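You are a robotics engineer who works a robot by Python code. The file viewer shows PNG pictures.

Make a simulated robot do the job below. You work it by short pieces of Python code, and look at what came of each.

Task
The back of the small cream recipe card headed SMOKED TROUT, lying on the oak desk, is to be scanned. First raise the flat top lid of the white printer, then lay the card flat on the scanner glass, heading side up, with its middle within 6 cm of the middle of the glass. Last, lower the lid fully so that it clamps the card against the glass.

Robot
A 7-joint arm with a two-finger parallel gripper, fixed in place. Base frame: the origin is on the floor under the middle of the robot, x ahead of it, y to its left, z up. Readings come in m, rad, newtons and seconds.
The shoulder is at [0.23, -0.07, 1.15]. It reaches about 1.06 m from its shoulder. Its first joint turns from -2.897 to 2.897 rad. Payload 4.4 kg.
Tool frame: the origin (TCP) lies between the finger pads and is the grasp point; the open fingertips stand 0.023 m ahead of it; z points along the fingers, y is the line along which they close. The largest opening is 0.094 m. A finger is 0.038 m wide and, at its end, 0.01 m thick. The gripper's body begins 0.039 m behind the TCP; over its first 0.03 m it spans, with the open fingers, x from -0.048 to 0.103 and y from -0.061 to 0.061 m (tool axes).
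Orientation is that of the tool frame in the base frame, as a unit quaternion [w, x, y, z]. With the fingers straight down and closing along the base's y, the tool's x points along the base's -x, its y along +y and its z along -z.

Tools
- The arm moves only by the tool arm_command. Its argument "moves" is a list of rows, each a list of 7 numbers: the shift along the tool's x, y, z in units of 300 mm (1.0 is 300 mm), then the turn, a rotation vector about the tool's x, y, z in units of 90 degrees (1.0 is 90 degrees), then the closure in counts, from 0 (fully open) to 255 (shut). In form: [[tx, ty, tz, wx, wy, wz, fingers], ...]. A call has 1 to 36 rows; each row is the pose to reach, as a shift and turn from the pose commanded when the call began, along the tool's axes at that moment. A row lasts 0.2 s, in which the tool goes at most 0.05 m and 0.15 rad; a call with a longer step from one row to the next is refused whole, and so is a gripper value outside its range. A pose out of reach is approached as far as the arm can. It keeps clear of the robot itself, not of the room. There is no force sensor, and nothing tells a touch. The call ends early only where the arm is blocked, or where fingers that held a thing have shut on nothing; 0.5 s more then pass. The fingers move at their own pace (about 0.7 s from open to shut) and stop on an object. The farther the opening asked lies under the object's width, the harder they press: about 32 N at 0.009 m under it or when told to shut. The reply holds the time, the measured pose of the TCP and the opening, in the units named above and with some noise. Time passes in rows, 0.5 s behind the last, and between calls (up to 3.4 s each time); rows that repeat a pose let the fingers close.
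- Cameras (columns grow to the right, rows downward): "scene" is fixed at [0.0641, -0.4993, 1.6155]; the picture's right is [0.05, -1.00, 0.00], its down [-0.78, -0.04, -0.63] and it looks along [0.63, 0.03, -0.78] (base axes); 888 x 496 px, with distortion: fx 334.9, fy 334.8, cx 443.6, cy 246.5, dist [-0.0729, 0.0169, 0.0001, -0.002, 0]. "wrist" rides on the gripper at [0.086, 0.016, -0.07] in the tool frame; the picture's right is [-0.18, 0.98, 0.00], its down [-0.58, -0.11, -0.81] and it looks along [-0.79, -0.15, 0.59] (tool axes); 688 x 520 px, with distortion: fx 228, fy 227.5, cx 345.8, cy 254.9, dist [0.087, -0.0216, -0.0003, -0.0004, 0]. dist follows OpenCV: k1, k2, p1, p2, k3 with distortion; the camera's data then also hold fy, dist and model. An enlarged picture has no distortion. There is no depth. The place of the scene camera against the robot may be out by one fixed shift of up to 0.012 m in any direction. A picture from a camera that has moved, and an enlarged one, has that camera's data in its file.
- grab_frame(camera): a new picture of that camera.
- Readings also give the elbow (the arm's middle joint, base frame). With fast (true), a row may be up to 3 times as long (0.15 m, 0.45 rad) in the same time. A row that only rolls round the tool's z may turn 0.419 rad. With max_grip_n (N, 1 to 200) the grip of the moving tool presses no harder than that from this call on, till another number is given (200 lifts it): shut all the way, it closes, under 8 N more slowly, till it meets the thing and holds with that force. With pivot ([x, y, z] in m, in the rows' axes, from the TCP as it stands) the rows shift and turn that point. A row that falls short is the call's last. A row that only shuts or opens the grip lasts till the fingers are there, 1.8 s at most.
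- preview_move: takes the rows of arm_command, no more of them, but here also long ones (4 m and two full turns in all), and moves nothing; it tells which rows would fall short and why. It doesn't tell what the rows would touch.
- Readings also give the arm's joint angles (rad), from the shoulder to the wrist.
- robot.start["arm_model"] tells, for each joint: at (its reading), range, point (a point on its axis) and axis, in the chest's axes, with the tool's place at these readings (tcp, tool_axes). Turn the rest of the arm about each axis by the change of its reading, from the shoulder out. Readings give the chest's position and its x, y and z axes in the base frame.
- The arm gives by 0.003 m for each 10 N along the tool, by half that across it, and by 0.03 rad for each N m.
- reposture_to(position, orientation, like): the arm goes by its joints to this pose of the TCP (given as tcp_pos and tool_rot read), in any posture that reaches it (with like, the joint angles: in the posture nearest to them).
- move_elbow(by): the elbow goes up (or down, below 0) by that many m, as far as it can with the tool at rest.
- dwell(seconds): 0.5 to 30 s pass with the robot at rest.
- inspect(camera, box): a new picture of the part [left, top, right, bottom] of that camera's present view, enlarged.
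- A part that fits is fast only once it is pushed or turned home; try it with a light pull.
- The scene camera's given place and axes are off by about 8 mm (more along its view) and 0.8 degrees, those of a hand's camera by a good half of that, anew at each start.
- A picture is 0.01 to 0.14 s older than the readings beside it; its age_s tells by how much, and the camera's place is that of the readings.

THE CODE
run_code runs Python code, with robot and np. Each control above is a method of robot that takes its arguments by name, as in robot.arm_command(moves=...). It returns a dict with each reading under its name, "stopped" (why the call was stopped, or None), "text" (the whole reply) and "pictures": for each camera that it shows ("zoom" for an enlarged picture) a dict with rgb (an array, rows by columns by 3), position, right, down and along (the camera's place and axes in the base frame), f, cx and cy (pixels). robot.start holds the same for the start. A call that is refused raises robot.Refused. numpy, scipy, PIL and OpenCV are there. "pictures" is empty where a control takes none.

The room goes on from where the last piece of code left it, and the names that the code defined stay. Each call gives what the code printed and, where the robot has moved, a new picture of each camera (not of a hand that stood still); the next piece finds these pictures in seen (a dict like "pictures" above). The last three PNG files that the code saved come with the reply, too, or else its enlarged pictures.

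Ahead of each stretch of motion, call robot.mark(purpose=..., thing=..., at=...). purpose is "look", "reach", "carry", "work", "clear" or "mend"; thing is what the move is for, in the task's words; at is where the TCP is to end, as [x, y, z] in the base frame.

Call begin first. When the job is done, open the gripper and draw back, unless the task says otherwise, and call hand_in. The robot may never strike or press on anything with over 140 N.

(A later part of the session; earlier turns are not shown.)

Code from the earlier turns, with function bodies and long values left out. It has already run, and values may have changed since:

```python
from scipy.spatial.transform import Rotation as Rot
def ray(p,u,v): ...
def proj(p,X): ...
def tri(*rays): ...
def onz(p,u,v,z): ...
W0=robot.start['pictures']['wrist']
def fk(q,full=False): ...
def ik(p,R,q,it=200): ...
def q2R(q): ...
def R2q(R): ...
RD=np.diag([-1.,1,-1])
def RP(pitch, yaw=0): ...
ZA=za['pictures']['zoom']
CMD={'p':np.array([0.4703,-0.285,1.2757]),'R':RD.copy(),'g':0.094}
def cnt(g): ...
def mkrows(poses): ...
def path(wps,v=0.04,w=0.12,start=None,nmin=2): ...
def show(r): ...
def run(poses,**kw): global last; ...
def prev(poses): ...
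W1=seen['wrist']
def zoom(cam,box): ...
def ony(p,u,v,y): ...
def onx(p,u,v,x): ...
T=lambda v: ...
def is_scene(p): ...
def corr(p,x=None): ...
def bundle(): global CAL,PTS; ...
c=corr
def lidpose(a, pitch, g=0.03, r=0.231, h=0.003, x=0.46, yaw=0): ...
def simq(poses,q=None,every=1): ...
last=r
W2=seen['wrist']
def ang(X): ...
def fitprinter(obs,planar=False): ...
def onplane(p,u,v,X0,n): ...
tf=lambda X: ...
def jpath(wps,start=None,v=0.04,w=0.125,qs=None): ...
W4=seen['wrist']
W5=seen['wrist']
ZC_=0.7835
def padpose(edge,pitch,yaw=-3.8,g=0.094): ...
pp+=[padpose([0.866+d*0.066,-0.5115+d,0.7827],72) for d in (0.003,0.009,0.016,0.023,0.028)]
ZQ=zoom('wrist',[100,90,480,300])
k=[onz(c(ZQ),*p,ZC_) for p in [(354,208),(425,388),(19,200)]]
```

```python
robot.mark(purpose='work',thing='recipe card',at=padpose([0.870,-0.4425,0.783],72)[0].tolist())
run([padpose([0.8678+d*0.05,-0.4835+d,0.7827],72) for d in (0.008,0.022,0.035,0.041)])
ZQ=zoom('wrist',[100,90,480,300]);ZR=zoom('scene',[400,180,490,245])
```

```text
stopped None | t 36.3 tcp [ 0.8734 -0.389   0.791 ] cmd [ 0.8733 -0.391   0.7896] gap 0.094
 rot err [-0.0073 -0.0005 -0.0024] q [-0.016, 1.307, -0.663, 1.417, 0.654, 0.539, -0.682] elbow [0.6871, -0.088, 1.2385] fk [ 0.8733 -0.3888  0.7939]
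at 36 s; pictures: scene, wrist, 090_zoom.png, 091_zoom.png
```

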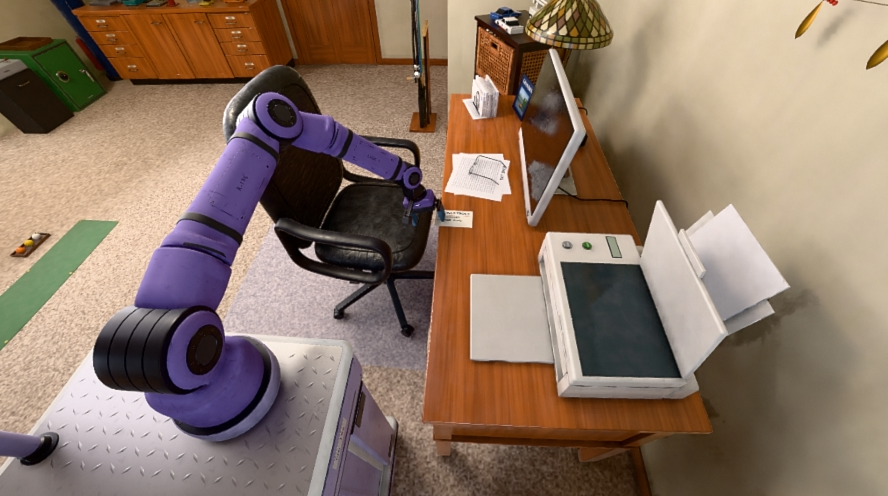

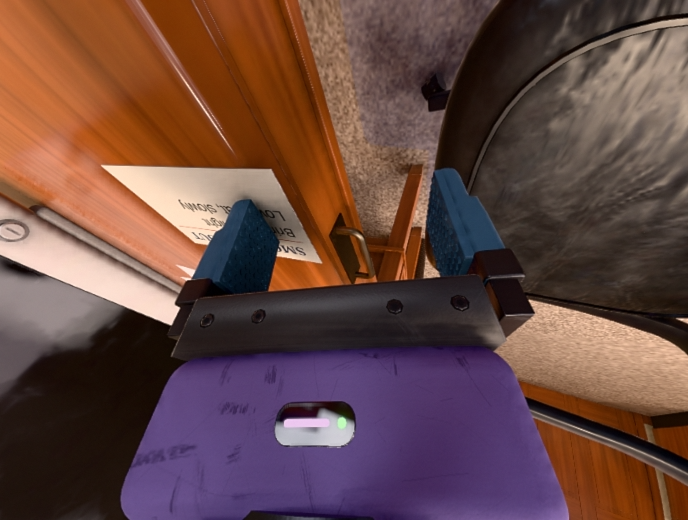

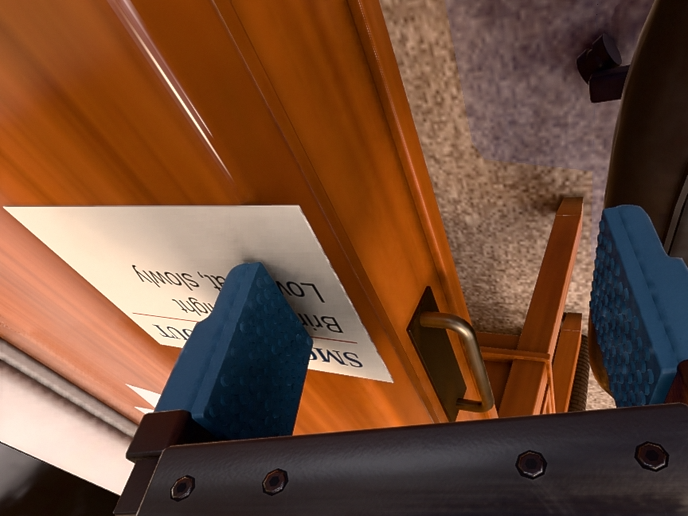

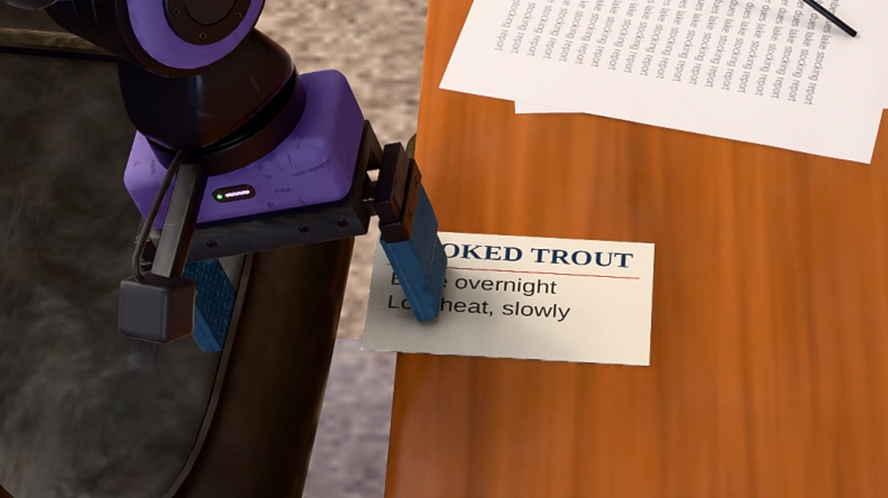

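```python
k=[onz(c(ZQ),*p,ZC_) for p in [(299,206),(393,382),(3,207)]];print(np.array(k),[np.linalg.norm(k[0]-k[1]),np.linalg.norm(k[0]-k[2])])
k2=[onz(c(ZR),*p,ZC_) for p in [(360,349),(649,366),(655,243),(397,352)]];print(np.array(k2))
pin=np.array([0.874,-0.405,0.7845])
pp=path([padpose([0.870,-0.441,0.791],69),([0.874,-0.385,0.79],RP(30,-3),0.06),([0.874,-0.385,0.786],RP(2,-2),0.03),(pin,RP(2,-2),0.03)])
simq(pp,every=2)
q=np.array(last['joint angles'])
for p,R,g in pp:q,e=ik(p,R,q)
print(fk(q,True)[2:]) 
```

```text
[[ 0.8341 -0.415   0.7835]
 [ 0.9081 -0.4174  0.7835]
 [ 0.831  -0.5402  0.7835]] [np.float64(0.07410779631899436), np.float64(0.12516098780954324)]
[[ 0.8338 -0.4161  0.7835]
 [ 0.8297 -0.5434  0.7835]
 [ 0.9059 -0.5459  0.7835]
 [ 0.8328 -0.4326  0.7835]]
0 [ 0.8734 -0.3895  0.7945] [-0.04  1.32 -0.69  1.42  0.65  0.53 -0.66] 0.0 [ 0.69 -0.08  1.24]
2 [ 0.8737 -0.3872  0.7945] [-0.17  1.41 -0.83  1.44  0.62  0.48 -0.52] 0.0 [ 0.69 -0.02  1.2 ]
4 [ 0.8739 -0.3856  0.7925] [-0.31  1.56 -1.01  1.44  0.59  0.47 -0.35] 0.0 [0.69 0.04 1.13]
6 [ 0.874  -0.385   0.7903] [-0.41  1.75 -1.19  1.42  0.56  0.51 -0.16] 0.0 [0.66 0.08 1.05]
8 [ 0.874  -0.385   0.7889] [-0.47  1.95 -1.35  1.37  0.51  0.6   0.02] 0.0 [0.63 0.09 0.97]
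10 [ 0.874  -0.385   0.7875] [-0.48  2.06 -1.42  1.31  0.28  0.7   0.29] 0.0 [0.61 0.08 0.93]
12 [ 0.874  -0.405   0.7845] [-0.43  2.06 -1.4   1.26  0.13  0.71  0.41] 0.0 [0.62 0.06 0.93]
(array([[ 0.2299, -0.0697,  0.9909],
       [ 0.2299, -0.0697,  1.1509],
       [ 0.3421, -0.0177,  1.0852],
       [ 0.6179,  0.0646,  0.9256],
       [ 0.7206, -0.011 ,  0.871 ],
       [ 0.8802, -0.2282,  0.7907],
       [ 0.8777, -0.2981,  0.7882]]), array([[-0.    , -0.    , -1.    ],
       [-0.4207,  0.9072, -0.    ],
       [ 0.801 ,  0.3715, -0.4695],
       [-0.4916, -0.0395, -0.8699],
       [ 0.5674, -0.7723, -0.2857],
       [-0.3986,  0.0459, -0.916 ],
       [-0.0349, -0.9988, -0.0349]]))
at 36 s; pictures: none, as the robot has not moved
```

```python
print(fk(np.array(last['joint angles']),True)[3][4])
prepin=np.array([0.872,-0.381,0.7845])
for yw,pt in ((22,50),(30,50),(36,50)):
    pp=path([padpose([0.870,-0.438,0.793],70,-2),([0.872,-0.365,0.805],RP(pt,yw),0.06),(prepin,RP(0,-1.5),0.026)])
    print(yw,len(pp));simq(pp,every=3);prev(pp)
```

```text
[ 0.3604 -0.6026 -0.712 ]
22 16
0 [ 0.8719 -0.3868  0.7974] [-0.03  1.3  -0.67  1.44  0.64  0.52 -0.69] 0.0 [ 0.69 -0.08  1.24]
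3 [ 0.8719 -0.3716  0.8036] [-0.1   1.27 -0.66  1.56  0.59  0.24 -0.84] 0.0 [ 0.69 -0.05  1.26]
6 [ 0.872  -0.365   0.8047] [-0.25  1.36 -0.78  1.64  0.6  -0.   -0.85] 0.0 [0.69 0.02 1.22]
9 [ 0.872  -0.3674  0.7993] [-0.51  1.78 -1.18  1.6   0.81  0.15 -0.6 ] 0.0 [0.64 0.12 1.04]
12 [ 0.872  -0.3744  0.7906] [-0.56  2.06 -1.4   1.44  0.43  0.48  0.09] 0.0 [0.6  0.11 0.93]
15 [ 0.872  -0.381   0.7845] [-0.48  2.06 -1.37  1.29  0.08  0.73  0.46] 0.0 [0.61 0.08 0.92]
every row is in reach
30 18
0 [ 0.8719 -0.3869  0.7973] [-0.03  1.3  -0.67  1.44  0.65  0.52 -0.69] 0.0 [ 0.69 -0.08  1.24]
3 [ 0.8719 -0.3736  0.8029] [-0.07  1.26 -0.63  1.55  0.59  0.25 -0.87] 0.0 [ 0.68 -0.06  1.26]
6 [ 0.872  -0.3653  0.805 ] [-0.05  1.21 -0.53  1.67  0.48 -0.09 -1.05] 0.0 [ 0.68 -0.07  1.28]
9 [ 0.872  -0.3661  0.8019] [-0.35  1.48 -0.88  1.67  0.76 -0.13 -0.94] 0.0 [0.68 0.06 1.17]
12 [ 0.872  -0.3708  0.7947] [-0.59  2.06 -1.42  1.56  1.07  0.32 -0.61] 0.0 [0.59 0.12 0.93]
15 [ 0.872  -0.3782  0.787 ] [-0.52  2.06 -1.38  1.36  0.18  0.59  0.34] 0.0 [0.6  0.1  0.92]
17 [ 0.872  -0.381   0.7845] [-0.48  2.06 -1.37  1.29  0.08  0.73  0.46] 0.0 [0.61 0.08 0.92]
every row is in reach
36 19
0 [ 0.8719 -0.3868  0.7974] [-0.03  1.3  -0.67  1.44  0.64  0.52 -0.69] 0.0 [ 0.69 -0.08  1.24]
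3 [ 0.8719 -0.3743  0.8027] [-0.06  1.25 -0.62  1.55  0.59  0.25 -0.89] 0.0 [ 0.68 -0.07  1.26]
6 [ 0.872  -0.3664  0.8048] [ 0.02  1.18 -0.45  1.67  0.45 -0.1  -1.12] 0.0 [ 0.67 -0.1   1.3 ]
9 [ 0.872  -0.3657  0.8029] [-0.2   1.33 -0.68  1.7   0.63 -0.28 -1.1 ] 0.0 [ 0.69 -0.    1.23]
12 [ 0.872  -0.3698  0.7963] [-0.56  1.88 -1.25  1.61  1.27  0.11 -1.02] 0.0 [0.62 0.13 0.99]
15 [ 0.872  -0.3761  0.7891] [-0.55  2.06 -1.38  1.44  0.32  0.46  0.17] 0.0 [0.6  0.11 0.93]
18 [ 0.872  -0.381   0.7845] [-0.48  2.06 -1.37  1.29  0.08  0.73  0.46] 0.0 [0.61 0.08 0.92]
every row is in reach
at 36 s; pictures: scene, wrist
```

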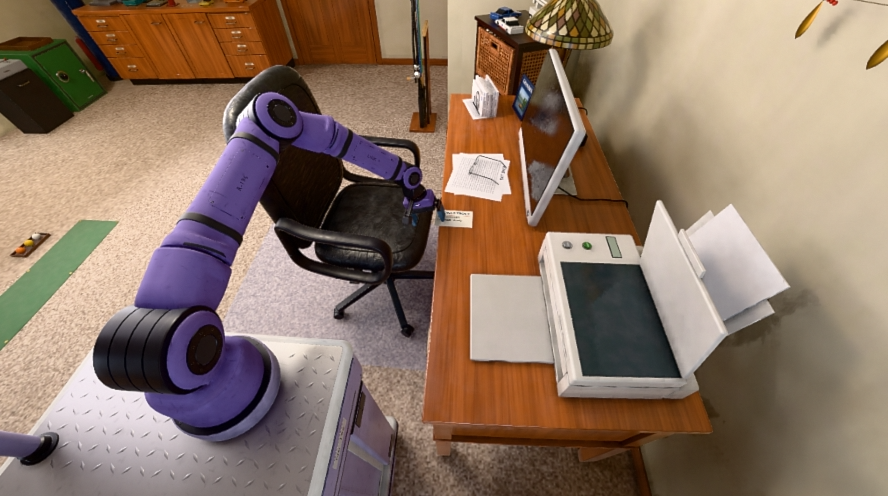

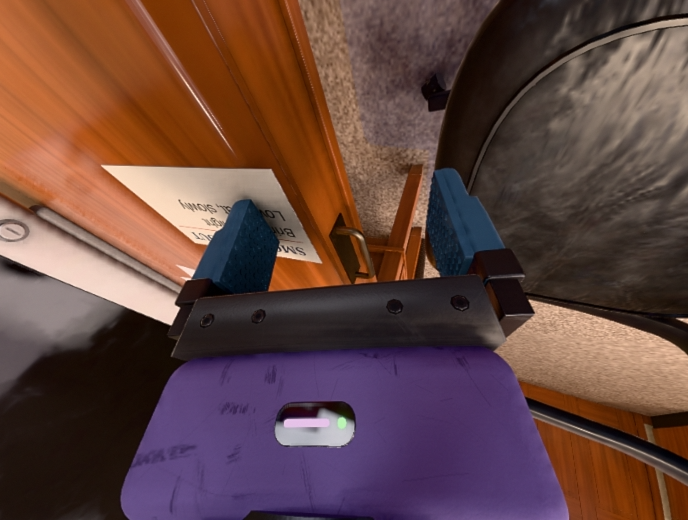

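```python
def dense(poses,n=4):
    out=[];a=(CMD['p'],CMD['R'],CMD['g'])
    for b in poses:
        rv=Rot.from_matrix(a[1].T@b[1]).as_rotvec()
        for s in np.arange(1,n+1)/n: out.append((a[0]+(b[0]-a[0])*s,a[1]@Rot.from_rotvec(rv*s).as_matrix(),b[2]))
        a=b
    return out
def endq(pp):
    q=np.array(last['joint angles'])
    for p,R,g in dense(pp):q,e=ik(p,R,q)
    return q
for yw in (25,32,40):
  for pt in (40,30,20):
    pp=path([padpose([0.870,-0.438,0.793],70,-2),([0.872,-0.365,0.805],RP(pt,yw),0.06),(prepin,RP(0,-1.5),0.026)])
    q=endq(pp);print(yw,pt,len(pp),np.round(q,2),fk(q,True)[2][3])
for yw in (30,36,42):
  for y2,pt in ((30,25),(25,15),(32,15)):
    pp=path([padpose([0.870,-0.438,0.793],70,-2),([0.875,-0.37,0.805],RP(52,yw),0.06),([0.885,-0.365,0.805],RP(pt,y2),0.04),(prepin,RP(0,-1.5),0.026)])
    q=endq(pp);print(yw,y2,pt,len(pp),np.round(q,2),fk(q,True)[2][3])
qa,_=ik(np.array([0.872,-0.375,0.83]),RP(68,0),last['joint angles'])
qb,_=ik(np.array([0.872,-0.365,0.80]),RP(5,-1.5),[0.1,1.5,-0.2,1.2,1.5,-1.3,-1.9])
print(qa,qb)
for s in np.linspace(0,1,9):
    p,R,pts,_=fk(qa+(qb-qa)*s,True);print(p,R[:,2],pts[5])
```

```text
25 40 16 [-0.48  2.06 -1.37  1.29  0.08  0.73  0.46] [0.6105 0.0828 0.9247]
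25 30 16 [-0.48  2.06 -1.37  1.29  0.08  0.73  0.46] [0.6105 0.0828 0.9247]
25 20 16 [-0.48  2.06 -1.37  1.29  0.08  0.73  0.46] [0.6105 0.0828 0.9247]
32 40 18 [-0.48  2.06 -1.37  1.29  0.08  0.73  0.46] [0.6105 0.0828 0.9247]
32 30 18 [-0.48  2.06 -1.37  1.29  0.08  0.73  0.46] [0.6105 0.0828 0.9247]
32 20 18 [-0.48  2.06 -1.37  1.29  0.08  0.73  0.46] [0.6105 0.0828 0.9247]
40 40 20 [-0.25  1.66 -0.74  1.28  2.14 -0.97 -2.06] [0.6849 0.0158 1.0806]
40 30 20 [-0.23  1.64 -0.71  1.28  2.1  -0.99 -2.04] [0.6872 0.0087 1.0872]
40 20 20 [-0.23  1.64 -0.7   1.28  2.1  -1.   -2.04] [0.6873 0.0082 1.0876]
30 30 25 19 [-0.27  1.68 -0.79  1.28  2.2  -0.94 -2.09] [0.6816 0.0249 1.0714]
30 25 15 19 [-0.48  2.06 -1.37  1.29  0.08  0.73  0.47] [0.6108 0.0829 0.9251]
30 32 15 20 [-0.23  1.64 -0.7   1.28  2.09 -1.   -2.04] [0.6875 0.0076 1.0881]
36 30 25 20 [-0.24  1.65 -0.72  1.28  2.12 -0.98 -2.05] [0.6862 0.0117 1.0844]
36 25 15 20 [-0.25  1.66 -0.75  1.28  2.15 -0.97 -2.06] [0.6846 0.0169 1.0795]
36 32 15 21 [-0.18  1.6  -0.62  1.28  1.99 -1.06 -2.  ] [ 0.6921 -0.0113  1.1032]
42 30 25 21 [-0.2   1.61 -0.65  1.28  2.03 -1.03 -2.02] [ 0.6904 -0.0036  1.0974]
42 25 15 21 [-0.21  1.62 -0.66  1.28  2.05 -1.02 -2.02] [ 0.6897 -0.0005  1.0949]
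42 32 15 22 [-0.13  1.57 -0.53  1.28  1.9  -1.12 -1.98] [ 0.6953 -0.0307  1.1159]
[-0.0837  1.2497 -0.7023  1.4966  0.6198  0.4973 -0.706 ] [ 0.0835  1.4158 -0.1479  1.3577  1.5796 -1.3241 -1.9392]
[ 0.872 -0.375  0.83 ] [ 0.     -0.3746 -0.9272] [ 0.872  -0.3087  0.9941]
[ 0.9074 -0.3711  0.809 ] [ 0.1883 -0.4228 -0.8864] [ 0.874  -0.2962  0.9659]
[ 0.9349 -0.3699  0.797 ] [ 0.3359 -0.492  -0.8032] [ 0.8754 -0.2828  0.9391]
[ 0.952  -0.3717  0.7917] [ 0.4285 -0.5828 -0.6905] [ 0.8761 -0.2685  0.9139]
[ 0.9574 -0.3756  0.7909] [ 0.4568 -0.6893 -0.5624] [ 0.8765 -0.2535  0.8904]
[ 0.9506 -0.3795  0.7924] [ 0.4179 -0.7995 -0.4315] [ 0.8766 -0.2379  0.8687]
[ 0.9325 -0.3808  0.7947] [ 0.3159 -0.8978 -0.3067] [ 0.8765 -0.2218  0.8489]
[ 0.9052 -0.3767  0.7972] [ 0.1621 -0.9679 -0.1923] [ 0.8765 -0.2054  0.8311]
[ 0.872 -0.365  0.8  ] [-0.0261 -0.9959 -0.0872] [ 0.8766 -0.1887  0.8153]
at 36 s; pictures: none, as the robot has not moved
```

```python
robot.mark(purpose='reach',thing='recipe card',at=[0.871,-0.4065,0.7845])
a0=padpose([0.870,-0.4425,0.788],72)
pa=np.array([0.872,-0.375,0.83])
run([a0,(a0[0]+[0,0.004,0.013],RP(71,-3),0.075),(a0[0]+[-0.001,0.011,0.027],RP(69.5,-1.5),0.05),(pa,RP(68,0),0.026)])
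pb=np.array([0.872,-0.368,0.792])
qb,e=ik(pb,RP(3,-1.5),[0.15,1.5,-0.1,1.2,1.45,-1.35,-1.95]);print(qb,e)
qa=np.array(last['joint angles'])
F=np.array([fk(qa+(qb-qa)*s)[0] for s in np.linspace(0,1,20)]);print(F.min(0),F.max(0))
assert F[:,1].min()>-0.39 and F[:,2].min()>0.775
r=robot.reposture_to(position=pb.tolist(),orientation=R2q(RP(3,-1.5)),like=qb.tolist())
CMD.update(p=pb,R=RP(3,-1.5));show(r);last=r
ZQ=zoom('wrist',[220,50,480,290]);ZR=zoom('scene',[330,170,490,270])
```

```text
stopped None | t 37.6 tcp [ 0.8722 -0.3742  0.8301] cmd [ 0.872 -0.375  0.83 ] gap 0.0261
 rot err [-0.0002 -0.0023 -0.0016] q [-0.082, 1.241, -0.696, 1.504, 0.611, 0.49, -0.7] elbow [0.6819, -0.058, 1.2709] fk [ 0.8713 -0.3743  0.8323]
[ 0.1335  1.4406 -0.079   1.3286  1.5077 -1.4064 -1.9368] 5.05253468507223e-08
[ 0.8713 -0.3831  0.784 ] [ 0.9587 -0.368   0.8323]
stopped the arm was blocked; the commanded pose is now the measured one | t 39.3 tcp [ 0.8836 -0.4173  0.7946] cmd [ 0.872 -0.368  0.792] gap 0.0263
 rot err [0.8344 0.044  0.3318] q [-0.077, 1.333, -0.689, 1.536, 0.932, 0.045, -1.204] elbow [0.6921, -0.0616, 1.2309] fk [ 0.8833 -0.4168  0.7973]
at 39 s; pictures: scene, wrist, 099_zoom.png, 100_zoom.png
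```

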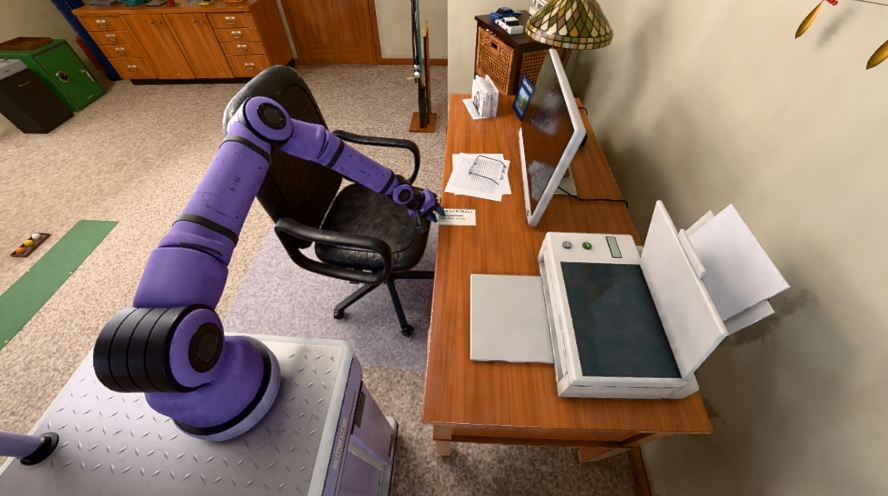

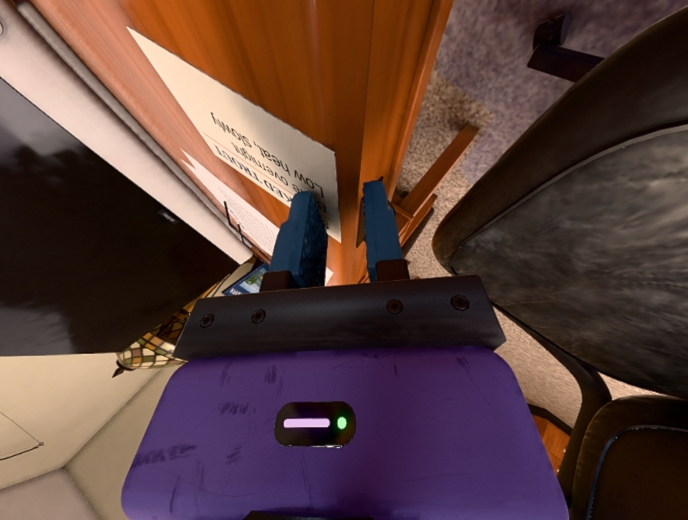

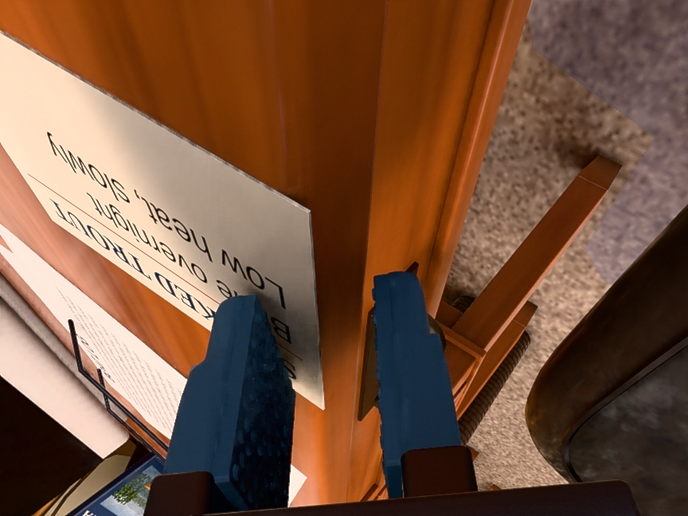

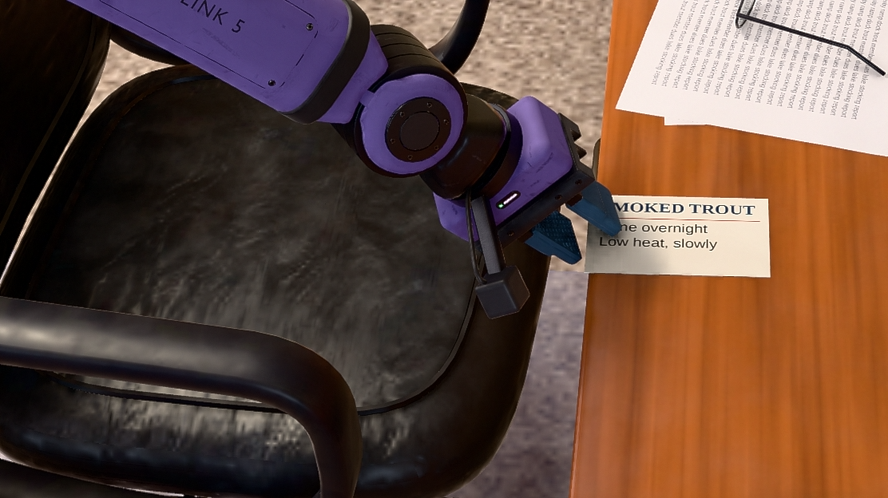

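```python
print(r['text'])
W6=seen['wrist']
# tool pose from the wrist camera's given place
Rc0=np.stack([W0['right'],W0['down'],W0['along']],1);RTC=RD.T@Rc0
def toolfromcam(p):
    R=np.stack([p['right'],p['down'],p['along']],1)@np.linalg.inv(RTC);R=Rot.from_matrix(R).as_matrix()
    return p['position']-R@[0.086,0.016,-0.07],R
pt,Rt=toolfromcam(W6);print(pt,Rt,Rot.from_matrix(Rt@q2R(r['tool_rot']).T).as_rotvec())
for Wk in (W1,W2,W4,W5): print(toolfromcam(Wk)[0])
for v in ([.019,-.013,.023],[-.019,-.013,.023],[.019,.013,.023],[-.019,.013,.023]):print(pt+Rt@v)
k2=[onz(c(ZR),*p,ZC_) for p in [(585,272),(771,277),(767,198)]];print(np.array(k2))
k=[onz(c(ZQ),*p,ZC_) for p in [(310,211),(324,408)]]+[onz(c(W6),126,27,ZC_)];print(np.array(k))
ZR=zoom('scene',[410,170,500,240])
```

```text
time_s: 39.3
tcp_pos: [0.8836, -0.4173, 0.7946]
tool_rot: [0.083, -0.126, 0.932, -0.329]
finger_gap: 0.0263
joint angles: [-0.077, 1.333, -0.689, 1.536, 0.932, 0.045, -1.204]
elbow: [0.6921, -0.0616, 1.2309]
chest position: [0.2318, -0.0005, 1.1508]
chest axes: [[1.0, -0.0002, -0.0015], [0.0002, 1.0, 0.0004], [0.0015, -0.0004, 1.0]]
stopped: the arm was blocked; the commanded pose is now the measured one
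[ 0.8824 -0.4177  0.7944] [[-0.9531 -0.1835  0.2406]
 [-0.2938  0.7518 -0.5903]
 [-0.0726 -0.6333 -0.7705]] [ 0.0015 -0.0003  0.0045]
[ 0.4619 -0.6953  0.8949]
[ 0.4608 -0.8245  1.1134]
[ 0.8538 -0.5784  0.8355]
[ 0.872  -0.4627  0.8081]
[ 0.8723 -0.4466  0.7836]
[ 0.9085 -0.4355  0.7863]
[ 0.8675 -0.4271  0.7671]
[ 0.9037 -0.4159  0.7699]
[[ 0.8397 -0.4299  0.7835]
 [ 0.841  -0.5568  0.7835]
 [ 0.9173 -0.5543  0.7835]]
[[ 0.8378 -0.4288  0.7835]
 [ 0.9113 -0.4277  0.7835]
 [ 0.8413 -0.5544  0.7835]]
at 39 s; pictures: 102_zoom.png
```

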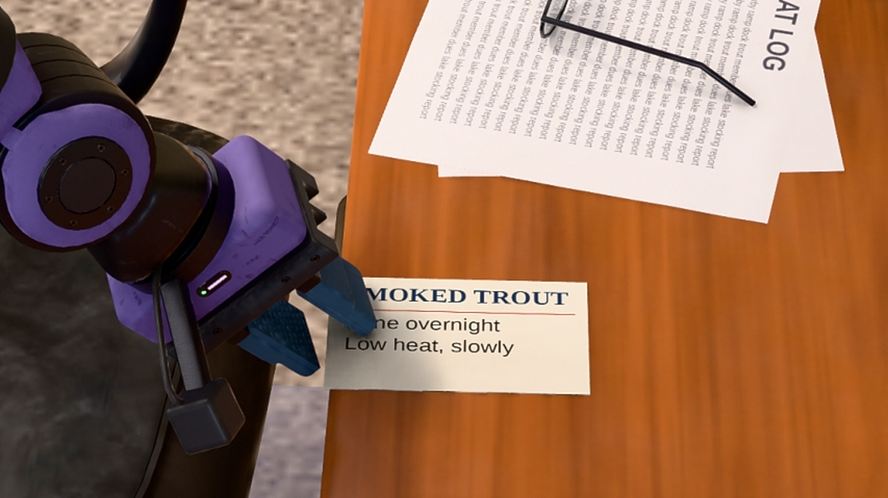

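```python
CMD.update(p=(pt+np.array(r['tcp_pos']))/2,R=Rot.from_matrix([Rt,q2R(r['tool_rot'])]).mean().as_matrix(),g=0.026)
PT,YW=49,26
m0=[(CMD['p']+[0,0,0.004],CMD['R'],0.035),(CMD['p']+[0,0,0.004],CMD['R'],0.094)]
m1=path([padpose([0.878,-0.484,0.792],PT,YW)],start=m0[-1],v=0.012,w=0.06)
m2=[padpose([0.878,-0.484,z],PT,YW) for z in (0.786,0.7829)]+[padpose([0.878,-0.484+d,0.7829],PT,YW) for d in (0.005,0.015,0.026,0.034)]
prepin=np.array([0.876,-0.366,0.7845])
m3=path([padpose([0.878,-0.448,0.794],PT-1,YW+1),([0.868,-0.362,0.795],RP(18,32),0.05),(prepin,RP(0,1),0.026)],start=m2[-1])
allp=m0+m1+m2+m3
q=np.array(last['joint angles'])
for i,(p,R,g) in enumerate(dense(allp)):
    q,e=ik(p,R,q)
    if i%4==3: print(i//4,p,np.round(q,2),'wrist',np.round(fk(q,True)[2][5],3),'low tip',np.round(p+R@[.019,g/2,.023],3),'cam',np.round(p+R@[.103,.016,-.07],3))
prev(allp)
```

```text
0 [ 0.883  -0.4175  0.7985] [-0.08  1.33 -0.69  1.54  0.93  0.05 -1.2 ] wrist [ 0.841 -0.313  0.935] low tip [ 0.867 -0.423  0.768] cam [ 0.765 -0.394  0.835]
1 [ 0.883  -0.4175  0.7985] [-0.08  1.33 -0.69  1.54  0.93  0.05 -1.2 ] wrist [ 0.841 -0.313  0.935] low tip [ 0.862 -0.401  0.75 ] cam [ 0.765 -0.394  0.835]
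2 [ 0.8808 -0.4193  0.7968] [-0.06  1.33 -0.67  1.54  0.92  0.03 -1.22] wrist [ 0.838 -0.315  0.933] low tip [ 0.859 -0.404  0.748] cam [ 0.763 -0.397  0.834]
3 [ 0.8763 -0.4228  0.7934] [-0.04  1.31 -0.64  1.55  0.89 -0.01 -1.25] wrist [ 0.832 -0.318  0.929] low tip [ 0.854 -0.408  0.745] cam [ 0.758 -0.404  0.831]
4 [ 0.8695 -0.4282  0.7883] [ 0.01  1.3  -0.58  1.57  0.84 -0.07 -1.29] wrist [ 0.823 -0.323  0.923] low tip [ 0.846 -0.415  0.74 ] cam [ 0.751 -0.413  0.828]
5 [ 0.8627 -0.4335  0.7832] [ 0.05  1.28 -0.53  1.58  0.79 -0.12 -1.32] wrist [ 0.814 -0.329  0.917] low tip [ 0.838 -0.422  0.735] cam [ 0.744 -0.422  0.824]
6 [ 0.8582 -0.4371  0.7798] [ 0.07  1.28 -0.5   1.59  0.75 -0.15 -1.33] wrist [ 0.808 -0.333  0.914] low tip [ 0.833 -0.427  0.732] cam [ 0.74  -0.429  0.822]
7 [ 0.856  -0.4389  0.7781] [ 0.08  1.27 -0.49  1.59  0.74 -0.17 -1.34] wrist [ 0.805 -0.334  0.912] low tip [ 0.83  -0.429  0.73 ] cam [ 0.738 -0.432  0.82 ]
8 [ 0.856  -0.4389  0.7721] [ 0.09  1.29 -0.49  1.58  0.74 -0.17 -1.34] wrist [ 0.805 -0.334  0.906] low tip [ 0.83  -0.429  0.724] cam [ 0.738 -0.432  0.814]
9 [ 0.856  -0.4389  0.769 ] [ 0.09  1.29 -0.49  1.58  0.74 -0.17 -1.34] wrist [ 0.805 -0.334  0.903] low tip [ 0.83  -0.429  0.721] cam [ 0.738 -0.432  0.811]
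10 [ 0.856  -0.4339  0.769 ] [ 0.08  1.29 -0.49  1.59  0.74 -0.17 -1.34] wrist [ 0.805 -0.329  0.903] low tip [ 0.83  -0.424  0.721] cam [ 0.738 -0.427  0.811]
11 [ 0.856  -0.4239  0.769 ] [ 0.06  1.29 -0.49  1.6   0.75 -0.18 -1.33] wrist [ 0.805 -0.319  0.903] low tip [ 0.83  -0.414  0.721] cam [ 0.738 -0.417  0.811]
12 [ 0.856  -0.4129  0.769 ] [ 0.04  1.29 -0.5   1.61  0.77 -0.18 -1.33] wrist [ 0.805 -0.308  0.903] low tip [ 0.83  -0.403  0.721] cam [ 0.738 -0.406  0.811]
13 [ 0.856  -0.4049  0.769 ] [ 0.02  1.29 -0.5   1.62  0.78 -0.18 -1.32] wrist [ 0.805 -0.3    0.903] low tip [ 0.83  -0.395  0.721] cam [ 0.738 -0.398  0.811]
14 [ 0.8553 -0.4031  0.7797] [ 0.02  1.26 -0.49  1.65  0.75 -0.22 -1.33] wrist [ 0.801 -0.297  0.911] low tip [ 0.83  -0.395  0.731] cam [ 0.737 -0.398  0.821]
15 [ 0.8561 -0.3968  0.7851] [ 0.01  1.26 -0.48  1.68  0.74 -0.31 -1.31] wrist [ 0.795 -0.285  0.907] low tip [ 0.833 -0.393  0.736] cam [ 0.736 -0.392  0.821]
16 [ 0.8585 -0.3865  0.7898] [-0.04  1.28 -0.5   1.71  0.76 -0.43 -1.29] wrist [ 0.788 -0.265  0.897] low tip [ 0.839 -0.39   0.743] cam [ 0.736 -0.381  0.819]
17 [ 0.8615 -0.3763  0.7926] [-0.09  1.31 -0.52  1.72  0.81 -0.54 -1.28] wrist [ 0.783 -0.247  0.884] low tip [ 0.846 -0.387  0.75 ] cam [ 0.738 -0.371  0.814]
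18 [ 0.8647 -0.3674  0.7943] [-0.14  1.35 -0.55  1.72  0.87 -0.64 -1.28] wrist [ 0.78  -0.231  0.868] low tip [ 0.853 -0.384  0.757] cam [ 0.74  -0.362  0.809]
19 [ 0.8679 -0.362   0.795 ] [-0.19  1.4  -0.57  1.7   0.95 -0.73 -1.29] wrist [ 0.779 -0.219  0.85 ] low tip [ 0.859 -0.384  0.764] cam [ 0.743 -0.356  0.802]
20 [ 0.8705 -0.3621  0.7946] [-0.22  1.45 -0.6   1.66  1.09 -0.79 -1.36] wrist [ 0.785 -0.212  0.833] low tip [ 0.863 -0.387  0.769] cam [ 0.745 -0.351  0.795]
21 [ 0.8723 -0.3623  0.7935] [-0.22  1.48 -0.6   1.61  1.28 -0.83 -1.48] wrist [ 0.799 -0.203  0.82 ] low tip [ 0.863 -0.389  0.772] cam [ 0.749 -0.34   0.79 ]
22 [ 0.8736 -0.3629  0.792 ] [-0.21  1.5  -0.58  1.54  1.45 -0.89 -1.62] wrist [ 0.816 -0.196  0.809] low tip [ 0.862 -0.389  0.774] cam [ 0.753 -0.329  0.784]
23 [ 0.8746 -0.3637  0.7899] [-0.19  1.51 -0.55  1.47  1.6  -0.97 -1.74] wrist [ 0.834 -0.192  0.8  ] low tip [ 0.861 -0.39   0.774] cam [ 0.758 -0.318  0.779]
24 [ 0.8754 -0.3647  0.7875] [-0.16  1.53 -0.51  1.39  1.72 -1.05 -1.85] wrist [ 0.853 -0.189  0.792] low tip [ 0.859 -0.39   0.773] cam [ 0.764 -0.308  0.774]
25 [ 0.8758 -0.3655  0.7855] [-0.14  1.54 -0.49  1.34  1.79 -1.11 -1.91] wrist [ 0.866 -0.189  0.787] low tip [ 0.858 -0.389  0.772] cam [ 0.769 -0.301  0.77 ]
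26 [ 0.876  -0.366   0.7845] [-0.13  1.55 -0.48  1.31  1.82 -1.14 -1.94] wrist [ 0.873 -0.189  0.784] low tip [ 0.857 -0.389  0.772] cam [ 0.772 -0.298  0.768]
every row is in reach
at 39 s; pictures: scene, wrist
```

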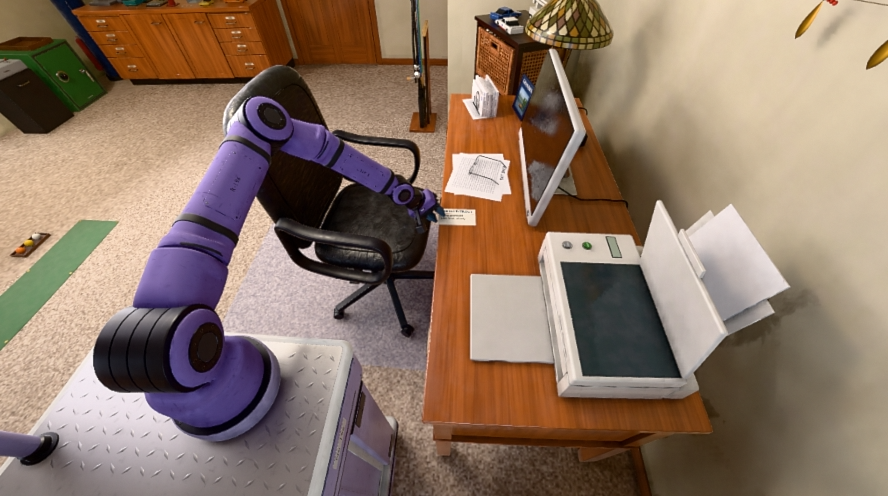

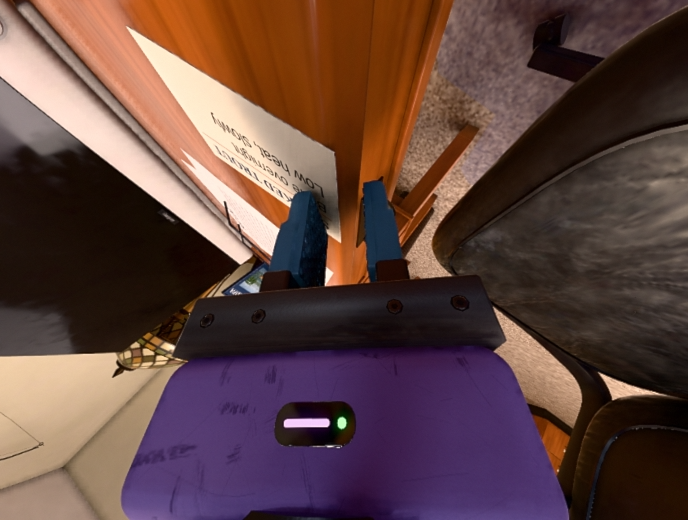

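```python
for xx in (1.33,1.38,1.43):
    print(xx,'W5 top',onx(c(W5),600,345,xx),onx(c(W5),680,350,xx),'W4',onx(c(W4),640,338,xx),'W5 b',onx(c(W5),600,362,xx),'scene top',onx(c(ZA),540,160,xx))
PT,YW=56,28
m1=path([padpose([0.878,-0.484,0.792],PT,YW)],start=m0[-1],v=0.014,w=0.07)
m2=[padpose([0.878,-0.484,z],PT,YW) for z in (0.786,0.7829)]+[padpose([0.878,-0.484+d,0.7829],PT,YW) for d in (0.005,0.015,0.026,0.034)]
prepin=np.array([0.876,-0.37,0.786])
m3=path([padpose([0.878,-0.448,0.796],PT-1,YW+1),([0.91,-0.362,0.812],RP(18,32),0.05),(prepin,RP(0,1),0.026)],start=m2[-1])
allp=m0+m1+m2+m3
q=np.array(last['joint angles'])
for i,(p,R,g) in enumerate(dense(allp)):
    q,e=ik(p,R,q)
    if i%4==3: print(i//4,p,np.round(q,2),'wrist',np.round(fk(q,True)[2][5],3),'low tip',np.round(p+R@[.019,g/2,.023],3),'cam',np.round(p+R@[.103,.016,-.07],3))
```

```text
1.33 W5 top [ 1.33   -0.1008  0.7484] [1.33   0.0022 0.7601] W4 [ 1.33   -0.2137  0.7728] W5 b [ 1.33   -0.1155  0.7764] scene top [ 1.33   -0.1284  0.7855]
1.38 W5 top [ 1.38   -0.0701  0.7361] [1.38   0.0423 0.7489] W4 [ 1.38   -0.1843  0.7605] W5 b [ 1.38   -0.0861  0.7667] scene top [ 1.38   -0.1136  0.7527]
1.43 W5 top [ 1.43   -0.0393  0.7238] [1.43   0.0824 0.7377] W4 [ 1.43   -0.1548  0.7482] W5 b [ 1.43   -0.0567  0.7569] scene top [ 1.43   -0.0988  0.7199]
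0 [ 0.883  -0.4175  0.7985] [-0.08  1.33 -0.69  1.54  0.93  0.05 -1.2 ] wrist [ 0.841 -0.313  0.935] low tip [ 0.867 -0.423  0.768] cam [ 0.765 -0.394  0.835]
1 [ 0.883  -0.4175  0.7985] [-0.08  1.33 -0.69  1.54  0.93  0.05 -1.2 ] wrist [ 0.841 -0.313  0.935] low tip [ 0.862 -0.401  0.75 ] cam [ 0.765 -0.394  0.835]
2 [ 0.8806 -0.4192  0.7973] [-0.06  1.32 -0.67  1.54  0.91  0.03 -1.23] wrist [ 0.838 -0.316  0.934] low tip [ 0.859 -0.403  0.749] cam [ 0.763 -0.398  0.835]
3 [ 0.8757 -0.4227  0.795 ] [-0.02  1.29 -0.61  1.55  0.88  0.01 -1.27] wrist [ 0.832 -0.322  0.934] low tip [ 0.853 -0.407  0.747] cam [ 0.758 -0.406  0.835]
4 [ 0.8684 -0.428   0.7914] [ 0.05  1.26 -0.54  1.56  0.82 -0.03 -1.33] wrist [ 0.823 -0.332  0.933] low tip [ 0.843 -0.413  0.744] cam [ 0.751 -0.417  0.834]
5 [ 0.8611 -0.4332  0.7879] [ 0.1   1.24 -0.48  1.57  0.76 -0.05 -1.38] wrist [ 0.815 -0.341  0.932] low tip [ 0.834 -0.418  0.742] cam [ 0.744 -0.429  0.834]
6 [ 0.8562 -0.4367  0.7856] [ 0.14  1.23 -0.44  1.58  0.72 -0.06 -1.41] wrist [ 0.81  -0.348  0.931] low tip [ 0.828 -0.422  0.74 ] cam [ 0.74  -0.437  0.834]
7 [ 0.8538 -0.4385  0.7844] [ 0.16  1.22 -0.42  1.58  0.7  -0.06 -1.42] wrist [ 0.807 -0.351  0.931] low tip [ 0.825 -0.424  0.739] cam [ 0.738 -0.441  0.833]
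8 [ 0.8538 -0.4385  0.7784] [ 0.16  1.23 -0.42  1.58  0.7  -0.07 -1.42] wrist [ 0.807 -0.351  0.925] low tip [ 0.825 -0.424  0.733] cam [ 0.738 -0.441  0.827]
9 [ 0.8538 -0.4385  0.7753] [ 0.16  1.24 -0.42  1.57  0.7  -0.07 -1.42] wrist [ 0.807 -0.351  0.922] low tip [ 0.825 -0.424  0.73 ] cam [ 0.738 -0.441  0.824]
10 [ 0.8538 -0.4335  0.7753] [ 0.15  1.24 -0.42  1.58  0.7  -0.07 -1.42] wrist [ 0.807 -0.346  0.922] low tip [ 0.825 -0.419  0.73 ] cam [ 0.738 -0.436  0.824]
11 [ 0.8538 -0.4235  0.7753] [ 0.13  1.23 -0.42  1.59  0.71 -0.08 -1.41] wrist [ 0.807 -0.336  0.922] low tip [ 0.825 -0.409  0.73 ] cam [ 0.738 -0.426  0.824]
12 [ 0.8538 -0.4125  0.7753] [ 0.11  1.23 -0.42  1.61  0.72 -0.08 -1.4 ] wrist [ 0.807 -0.325  0.922] low tip [ 0.825 -0.398  0.73 ] cam [ 0.738 -0.415  0.824]
13 [ 0.8538 -0.4045  0.7753] [ 0.1   1.23 -0.43  1.62  0.73 -0.09 -1.4 ] wrist [ 0.807 -0.317  0.922] low tip [ 0.825 -0.39   0.73 ] cam [ 0.738 -0.407  0.824]
14 [ 0.8531 -0.403   0.7875] [ 0.1   1.2  -0.42  1.65  0.71 -0.11 -1.41] wrist [ 0.804 -0.314  0.932] low tip [ 0.824 -0.39   0.742] cam [ 0.737 -0.406  0.836]
15 [ 0.8567 -0.3972  0.7953] [ 0.08  1.2  -0.42  1.67  0.71 -0.2  -1.4 ] wrist [ 0.8   -0.3    0.932] low tip [ 0.83  -0.388  0.748] cam [ 0.739 -0.399  0.839]
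16 [ 0.8671 -0.3886  0.8021] [ 0.02  1.21 -0.45  1.68  0.74 -0.31 -1.38] wrist [ 0.802 -0.28   0.926] low tip [ 0.844 -0.387  0.755] cam [ 0.747 -0.389  0.839]
17 [ 0.8793 -0.3803  0.8063] [-0.04  1.25 -0.49  1.68  0.8  -0.4  -1.38] wrist [ 0.806 -0.261  0.915] low tip [ 0.86  -0.385  0.762] cam [ 0.757 -0.378  0.836]
18 [ 0.8916 -0.3726  0.8092] [-0.1   1.29 -0.53  1.66  0.87 -0.48 -1.38] wrist [ 0.812 -0.244  0.902] low tip [ 0.877 -0.384  0.768] cam [ 0.768 -0.369  0.832]
19 [ 0.9029 -0.366   0.8111] [-0.15  1.34 -0.57  1.63  0.96 -0.56 -1.39] wrist [ 0.818 -0.23   0.886] low tip [ 0.891 -0.383  0.774] cam [ 0.778 -0.361  0.826]
20 [ 0.9099 -0.362   0.812 ] [-0.18  1.39 -0.59  1.61  1.03 -0.65 -1.41] wrist [ 0.821 -0.22   0.868] low tip [ 0.901 -0.384  0.781] cam [ 0.785 -0.356  0.819]
21 [ 0.9085 -0.3621  0.8105] [-0.21  1.44 -0.62  1.58  1.16 -0.73 -1.46] wrist [ 0.823 -0.212  0.849] low tip [ 0.901 -0.387  0.785] cam [ 0.784 -0.351  0.811]
22 [ 0.9047 -0.3626  0.807 ] [-0.22  1.47 -0.61  1.53  1.34 -0.79 -1.58] wrist [ 0.832 -0.203  0.834] low tip [ 0.895 -0.389  0.785] cam [ 0.781 -0.34   0.803]
23 [ 0.8995 -0.3637  0.8027] [-0.21  1.49 -0.59  1.48  1.5  -0.86 -1.7 ] wrist [ 0.843 -0.197  0.821] low tip [ 0.888 -0.39   0.784] cam [ 0.779 -0.33   0.795]
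24 [ 0.8931 -0.3652  0.7977] [-0.19  1.51 -0.56  1.42  1.63 -0.95 -1.8 ] wrist [ 0.853 -0.193  0.808] low tip [ 0.879 -0.391  0.781] cam [ 0.777 -0.32   0.787]
25 [ 0.8853 -0.3673  0.7922] [-0.16  1.53 -0.53  1.37  1.74 -1.04 -1.88] wrist [ 0.863 -0.192  0.797] low tip [ 0.869 -0.392  0.778] cam [ 0.774 -0.31   0.779]
26 [ 0.8793 -0.369   0.7881] [-0.14  1.54 -0.51  1.33  1.8  -1.1  -1.92] wrist [ 0.87  -0.192  0.79 ] low tip [ 0.861 -0.393  0.775] cam [ 0.773 -0.304  0.773]
27 [ 0.876 -0.37   0.786] [-0.13  1.55 -0.5   1.31  1.83 -1.13 -1.94] wrist [ 0.873 -0.193  0.786] low tip [ 0.857 -0.393  0.773] cam [ 0.772 -0.302  0.77 ]
at 39 s; pictures: none, as the robot has not moved
```

```python
robot.mark(purpose='mend',thing='recipe card',at=m2[1][0].tolist())
run(m0+m1)
ZQ=zoom('wrist',[100,20,500,300])
```

```text
stopped None | t 41.8 tcp [ 0.8559 -0.4395  0.7835] cmd [ 0.8538 -0.4385  0.7844] gap 0.0938
 rot err [ 0.0043 -0.0038  0.007 ] q [0.173, 1.213, -0.403, 1.59, 0.674, -0.073, -1.414] elbow [0.6694, -0.1629, 1.2783] fk [ 0.8534 -0.4384  0.7861]
at 42 s; pictures: scene, wrist, 106_zoom.png
```

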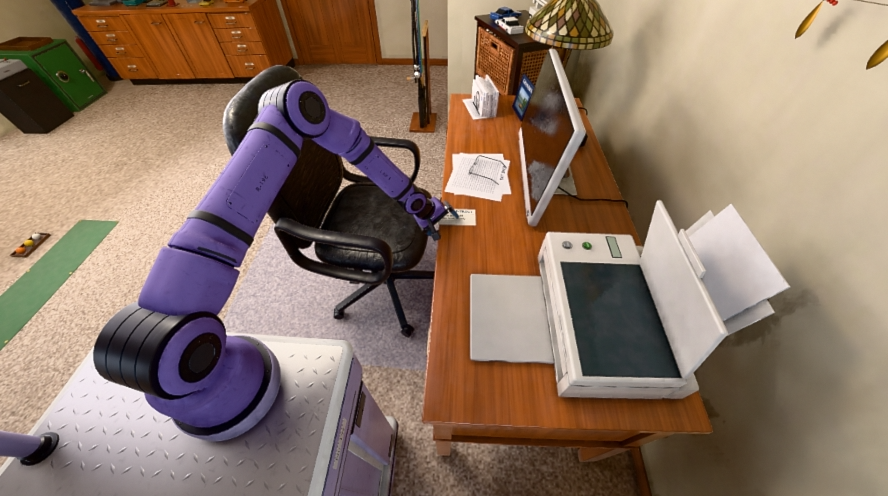

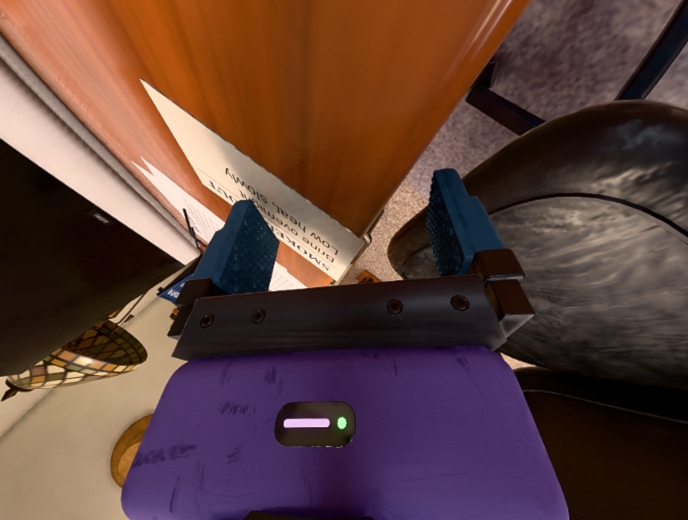

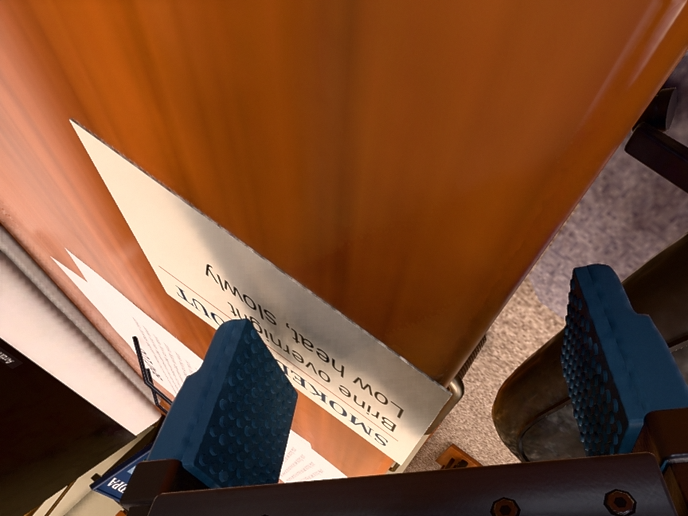

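```python
def est(r,w):
    pc,Rc=toolfromcam(w);pf,Rf=fk(np.array(r['joint angles']))
    for n,p,R in (('read',np.array(r['tcp_pos']),q2R(r['tool_rot'])),('cam',pc,Rc),('fk',pf+[0.001,-0.001,-0.0028],Rf)):
        print(n,p-CMD['p'],Rot.from_matrix(R@CMD['R'].T).as_rotvec())
est(last,seen['wrist'])
```

```text
read [ 0.0021 -0.001  -0.0009] [ 0.0043 -0.0038  0.007 ]
cam [ 0.0003  0.0002 -0.0005] [ 0.0054 -0.0062  0.0086]
fk [ 0.0006 -0.001  -0.0011] [ 0.0057 -0.0064  0.006 ]
at 42 s; pictures: none, as the robot has not moved
```

```python
CMD['p']=CMD['p']+[0.0008,-0.0006,-0.0008];CMD['R']=Rot.from_rotvec([0.004,-0.005,0.006]).as_matrix()@CMD['R']
m2=[padpose([0.878,-0.4855,z],PT,YW) for z in (0.787,0.7838,0.7828)]+[padpose([0.878+0.2*d,-0.4855+d,0.7828],PT,YW) for d in (0.005,0.015,0.027,0.036)]
robot.mark(purpose='mend',thing='recipe card',at=m2[-1][0].tolist())
run(m2)
ZQ=zoom('wrist',[100,20,500,300]);ZR=zoom('scene',[400,180,490,245])
```

```text
stopped None | t 43.6 tcp [ 0.8596 -0.4043  0.777 ] cmd [ 0.861  -0.404   0.7752] gap 0.0938
 rot err [-0.0071 -0.0077 -0.0033] q [0.079, 1.234, -0.449, 1.613, 0.717, -0.077, -1.361] elbow [0.6765, -0.122, 1.2689] fk [ 0.8587 -0.4038  0.779 ]
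at 44 s; pictures: scene, wrist, 109_zoom.png, 110_zoom.png
```

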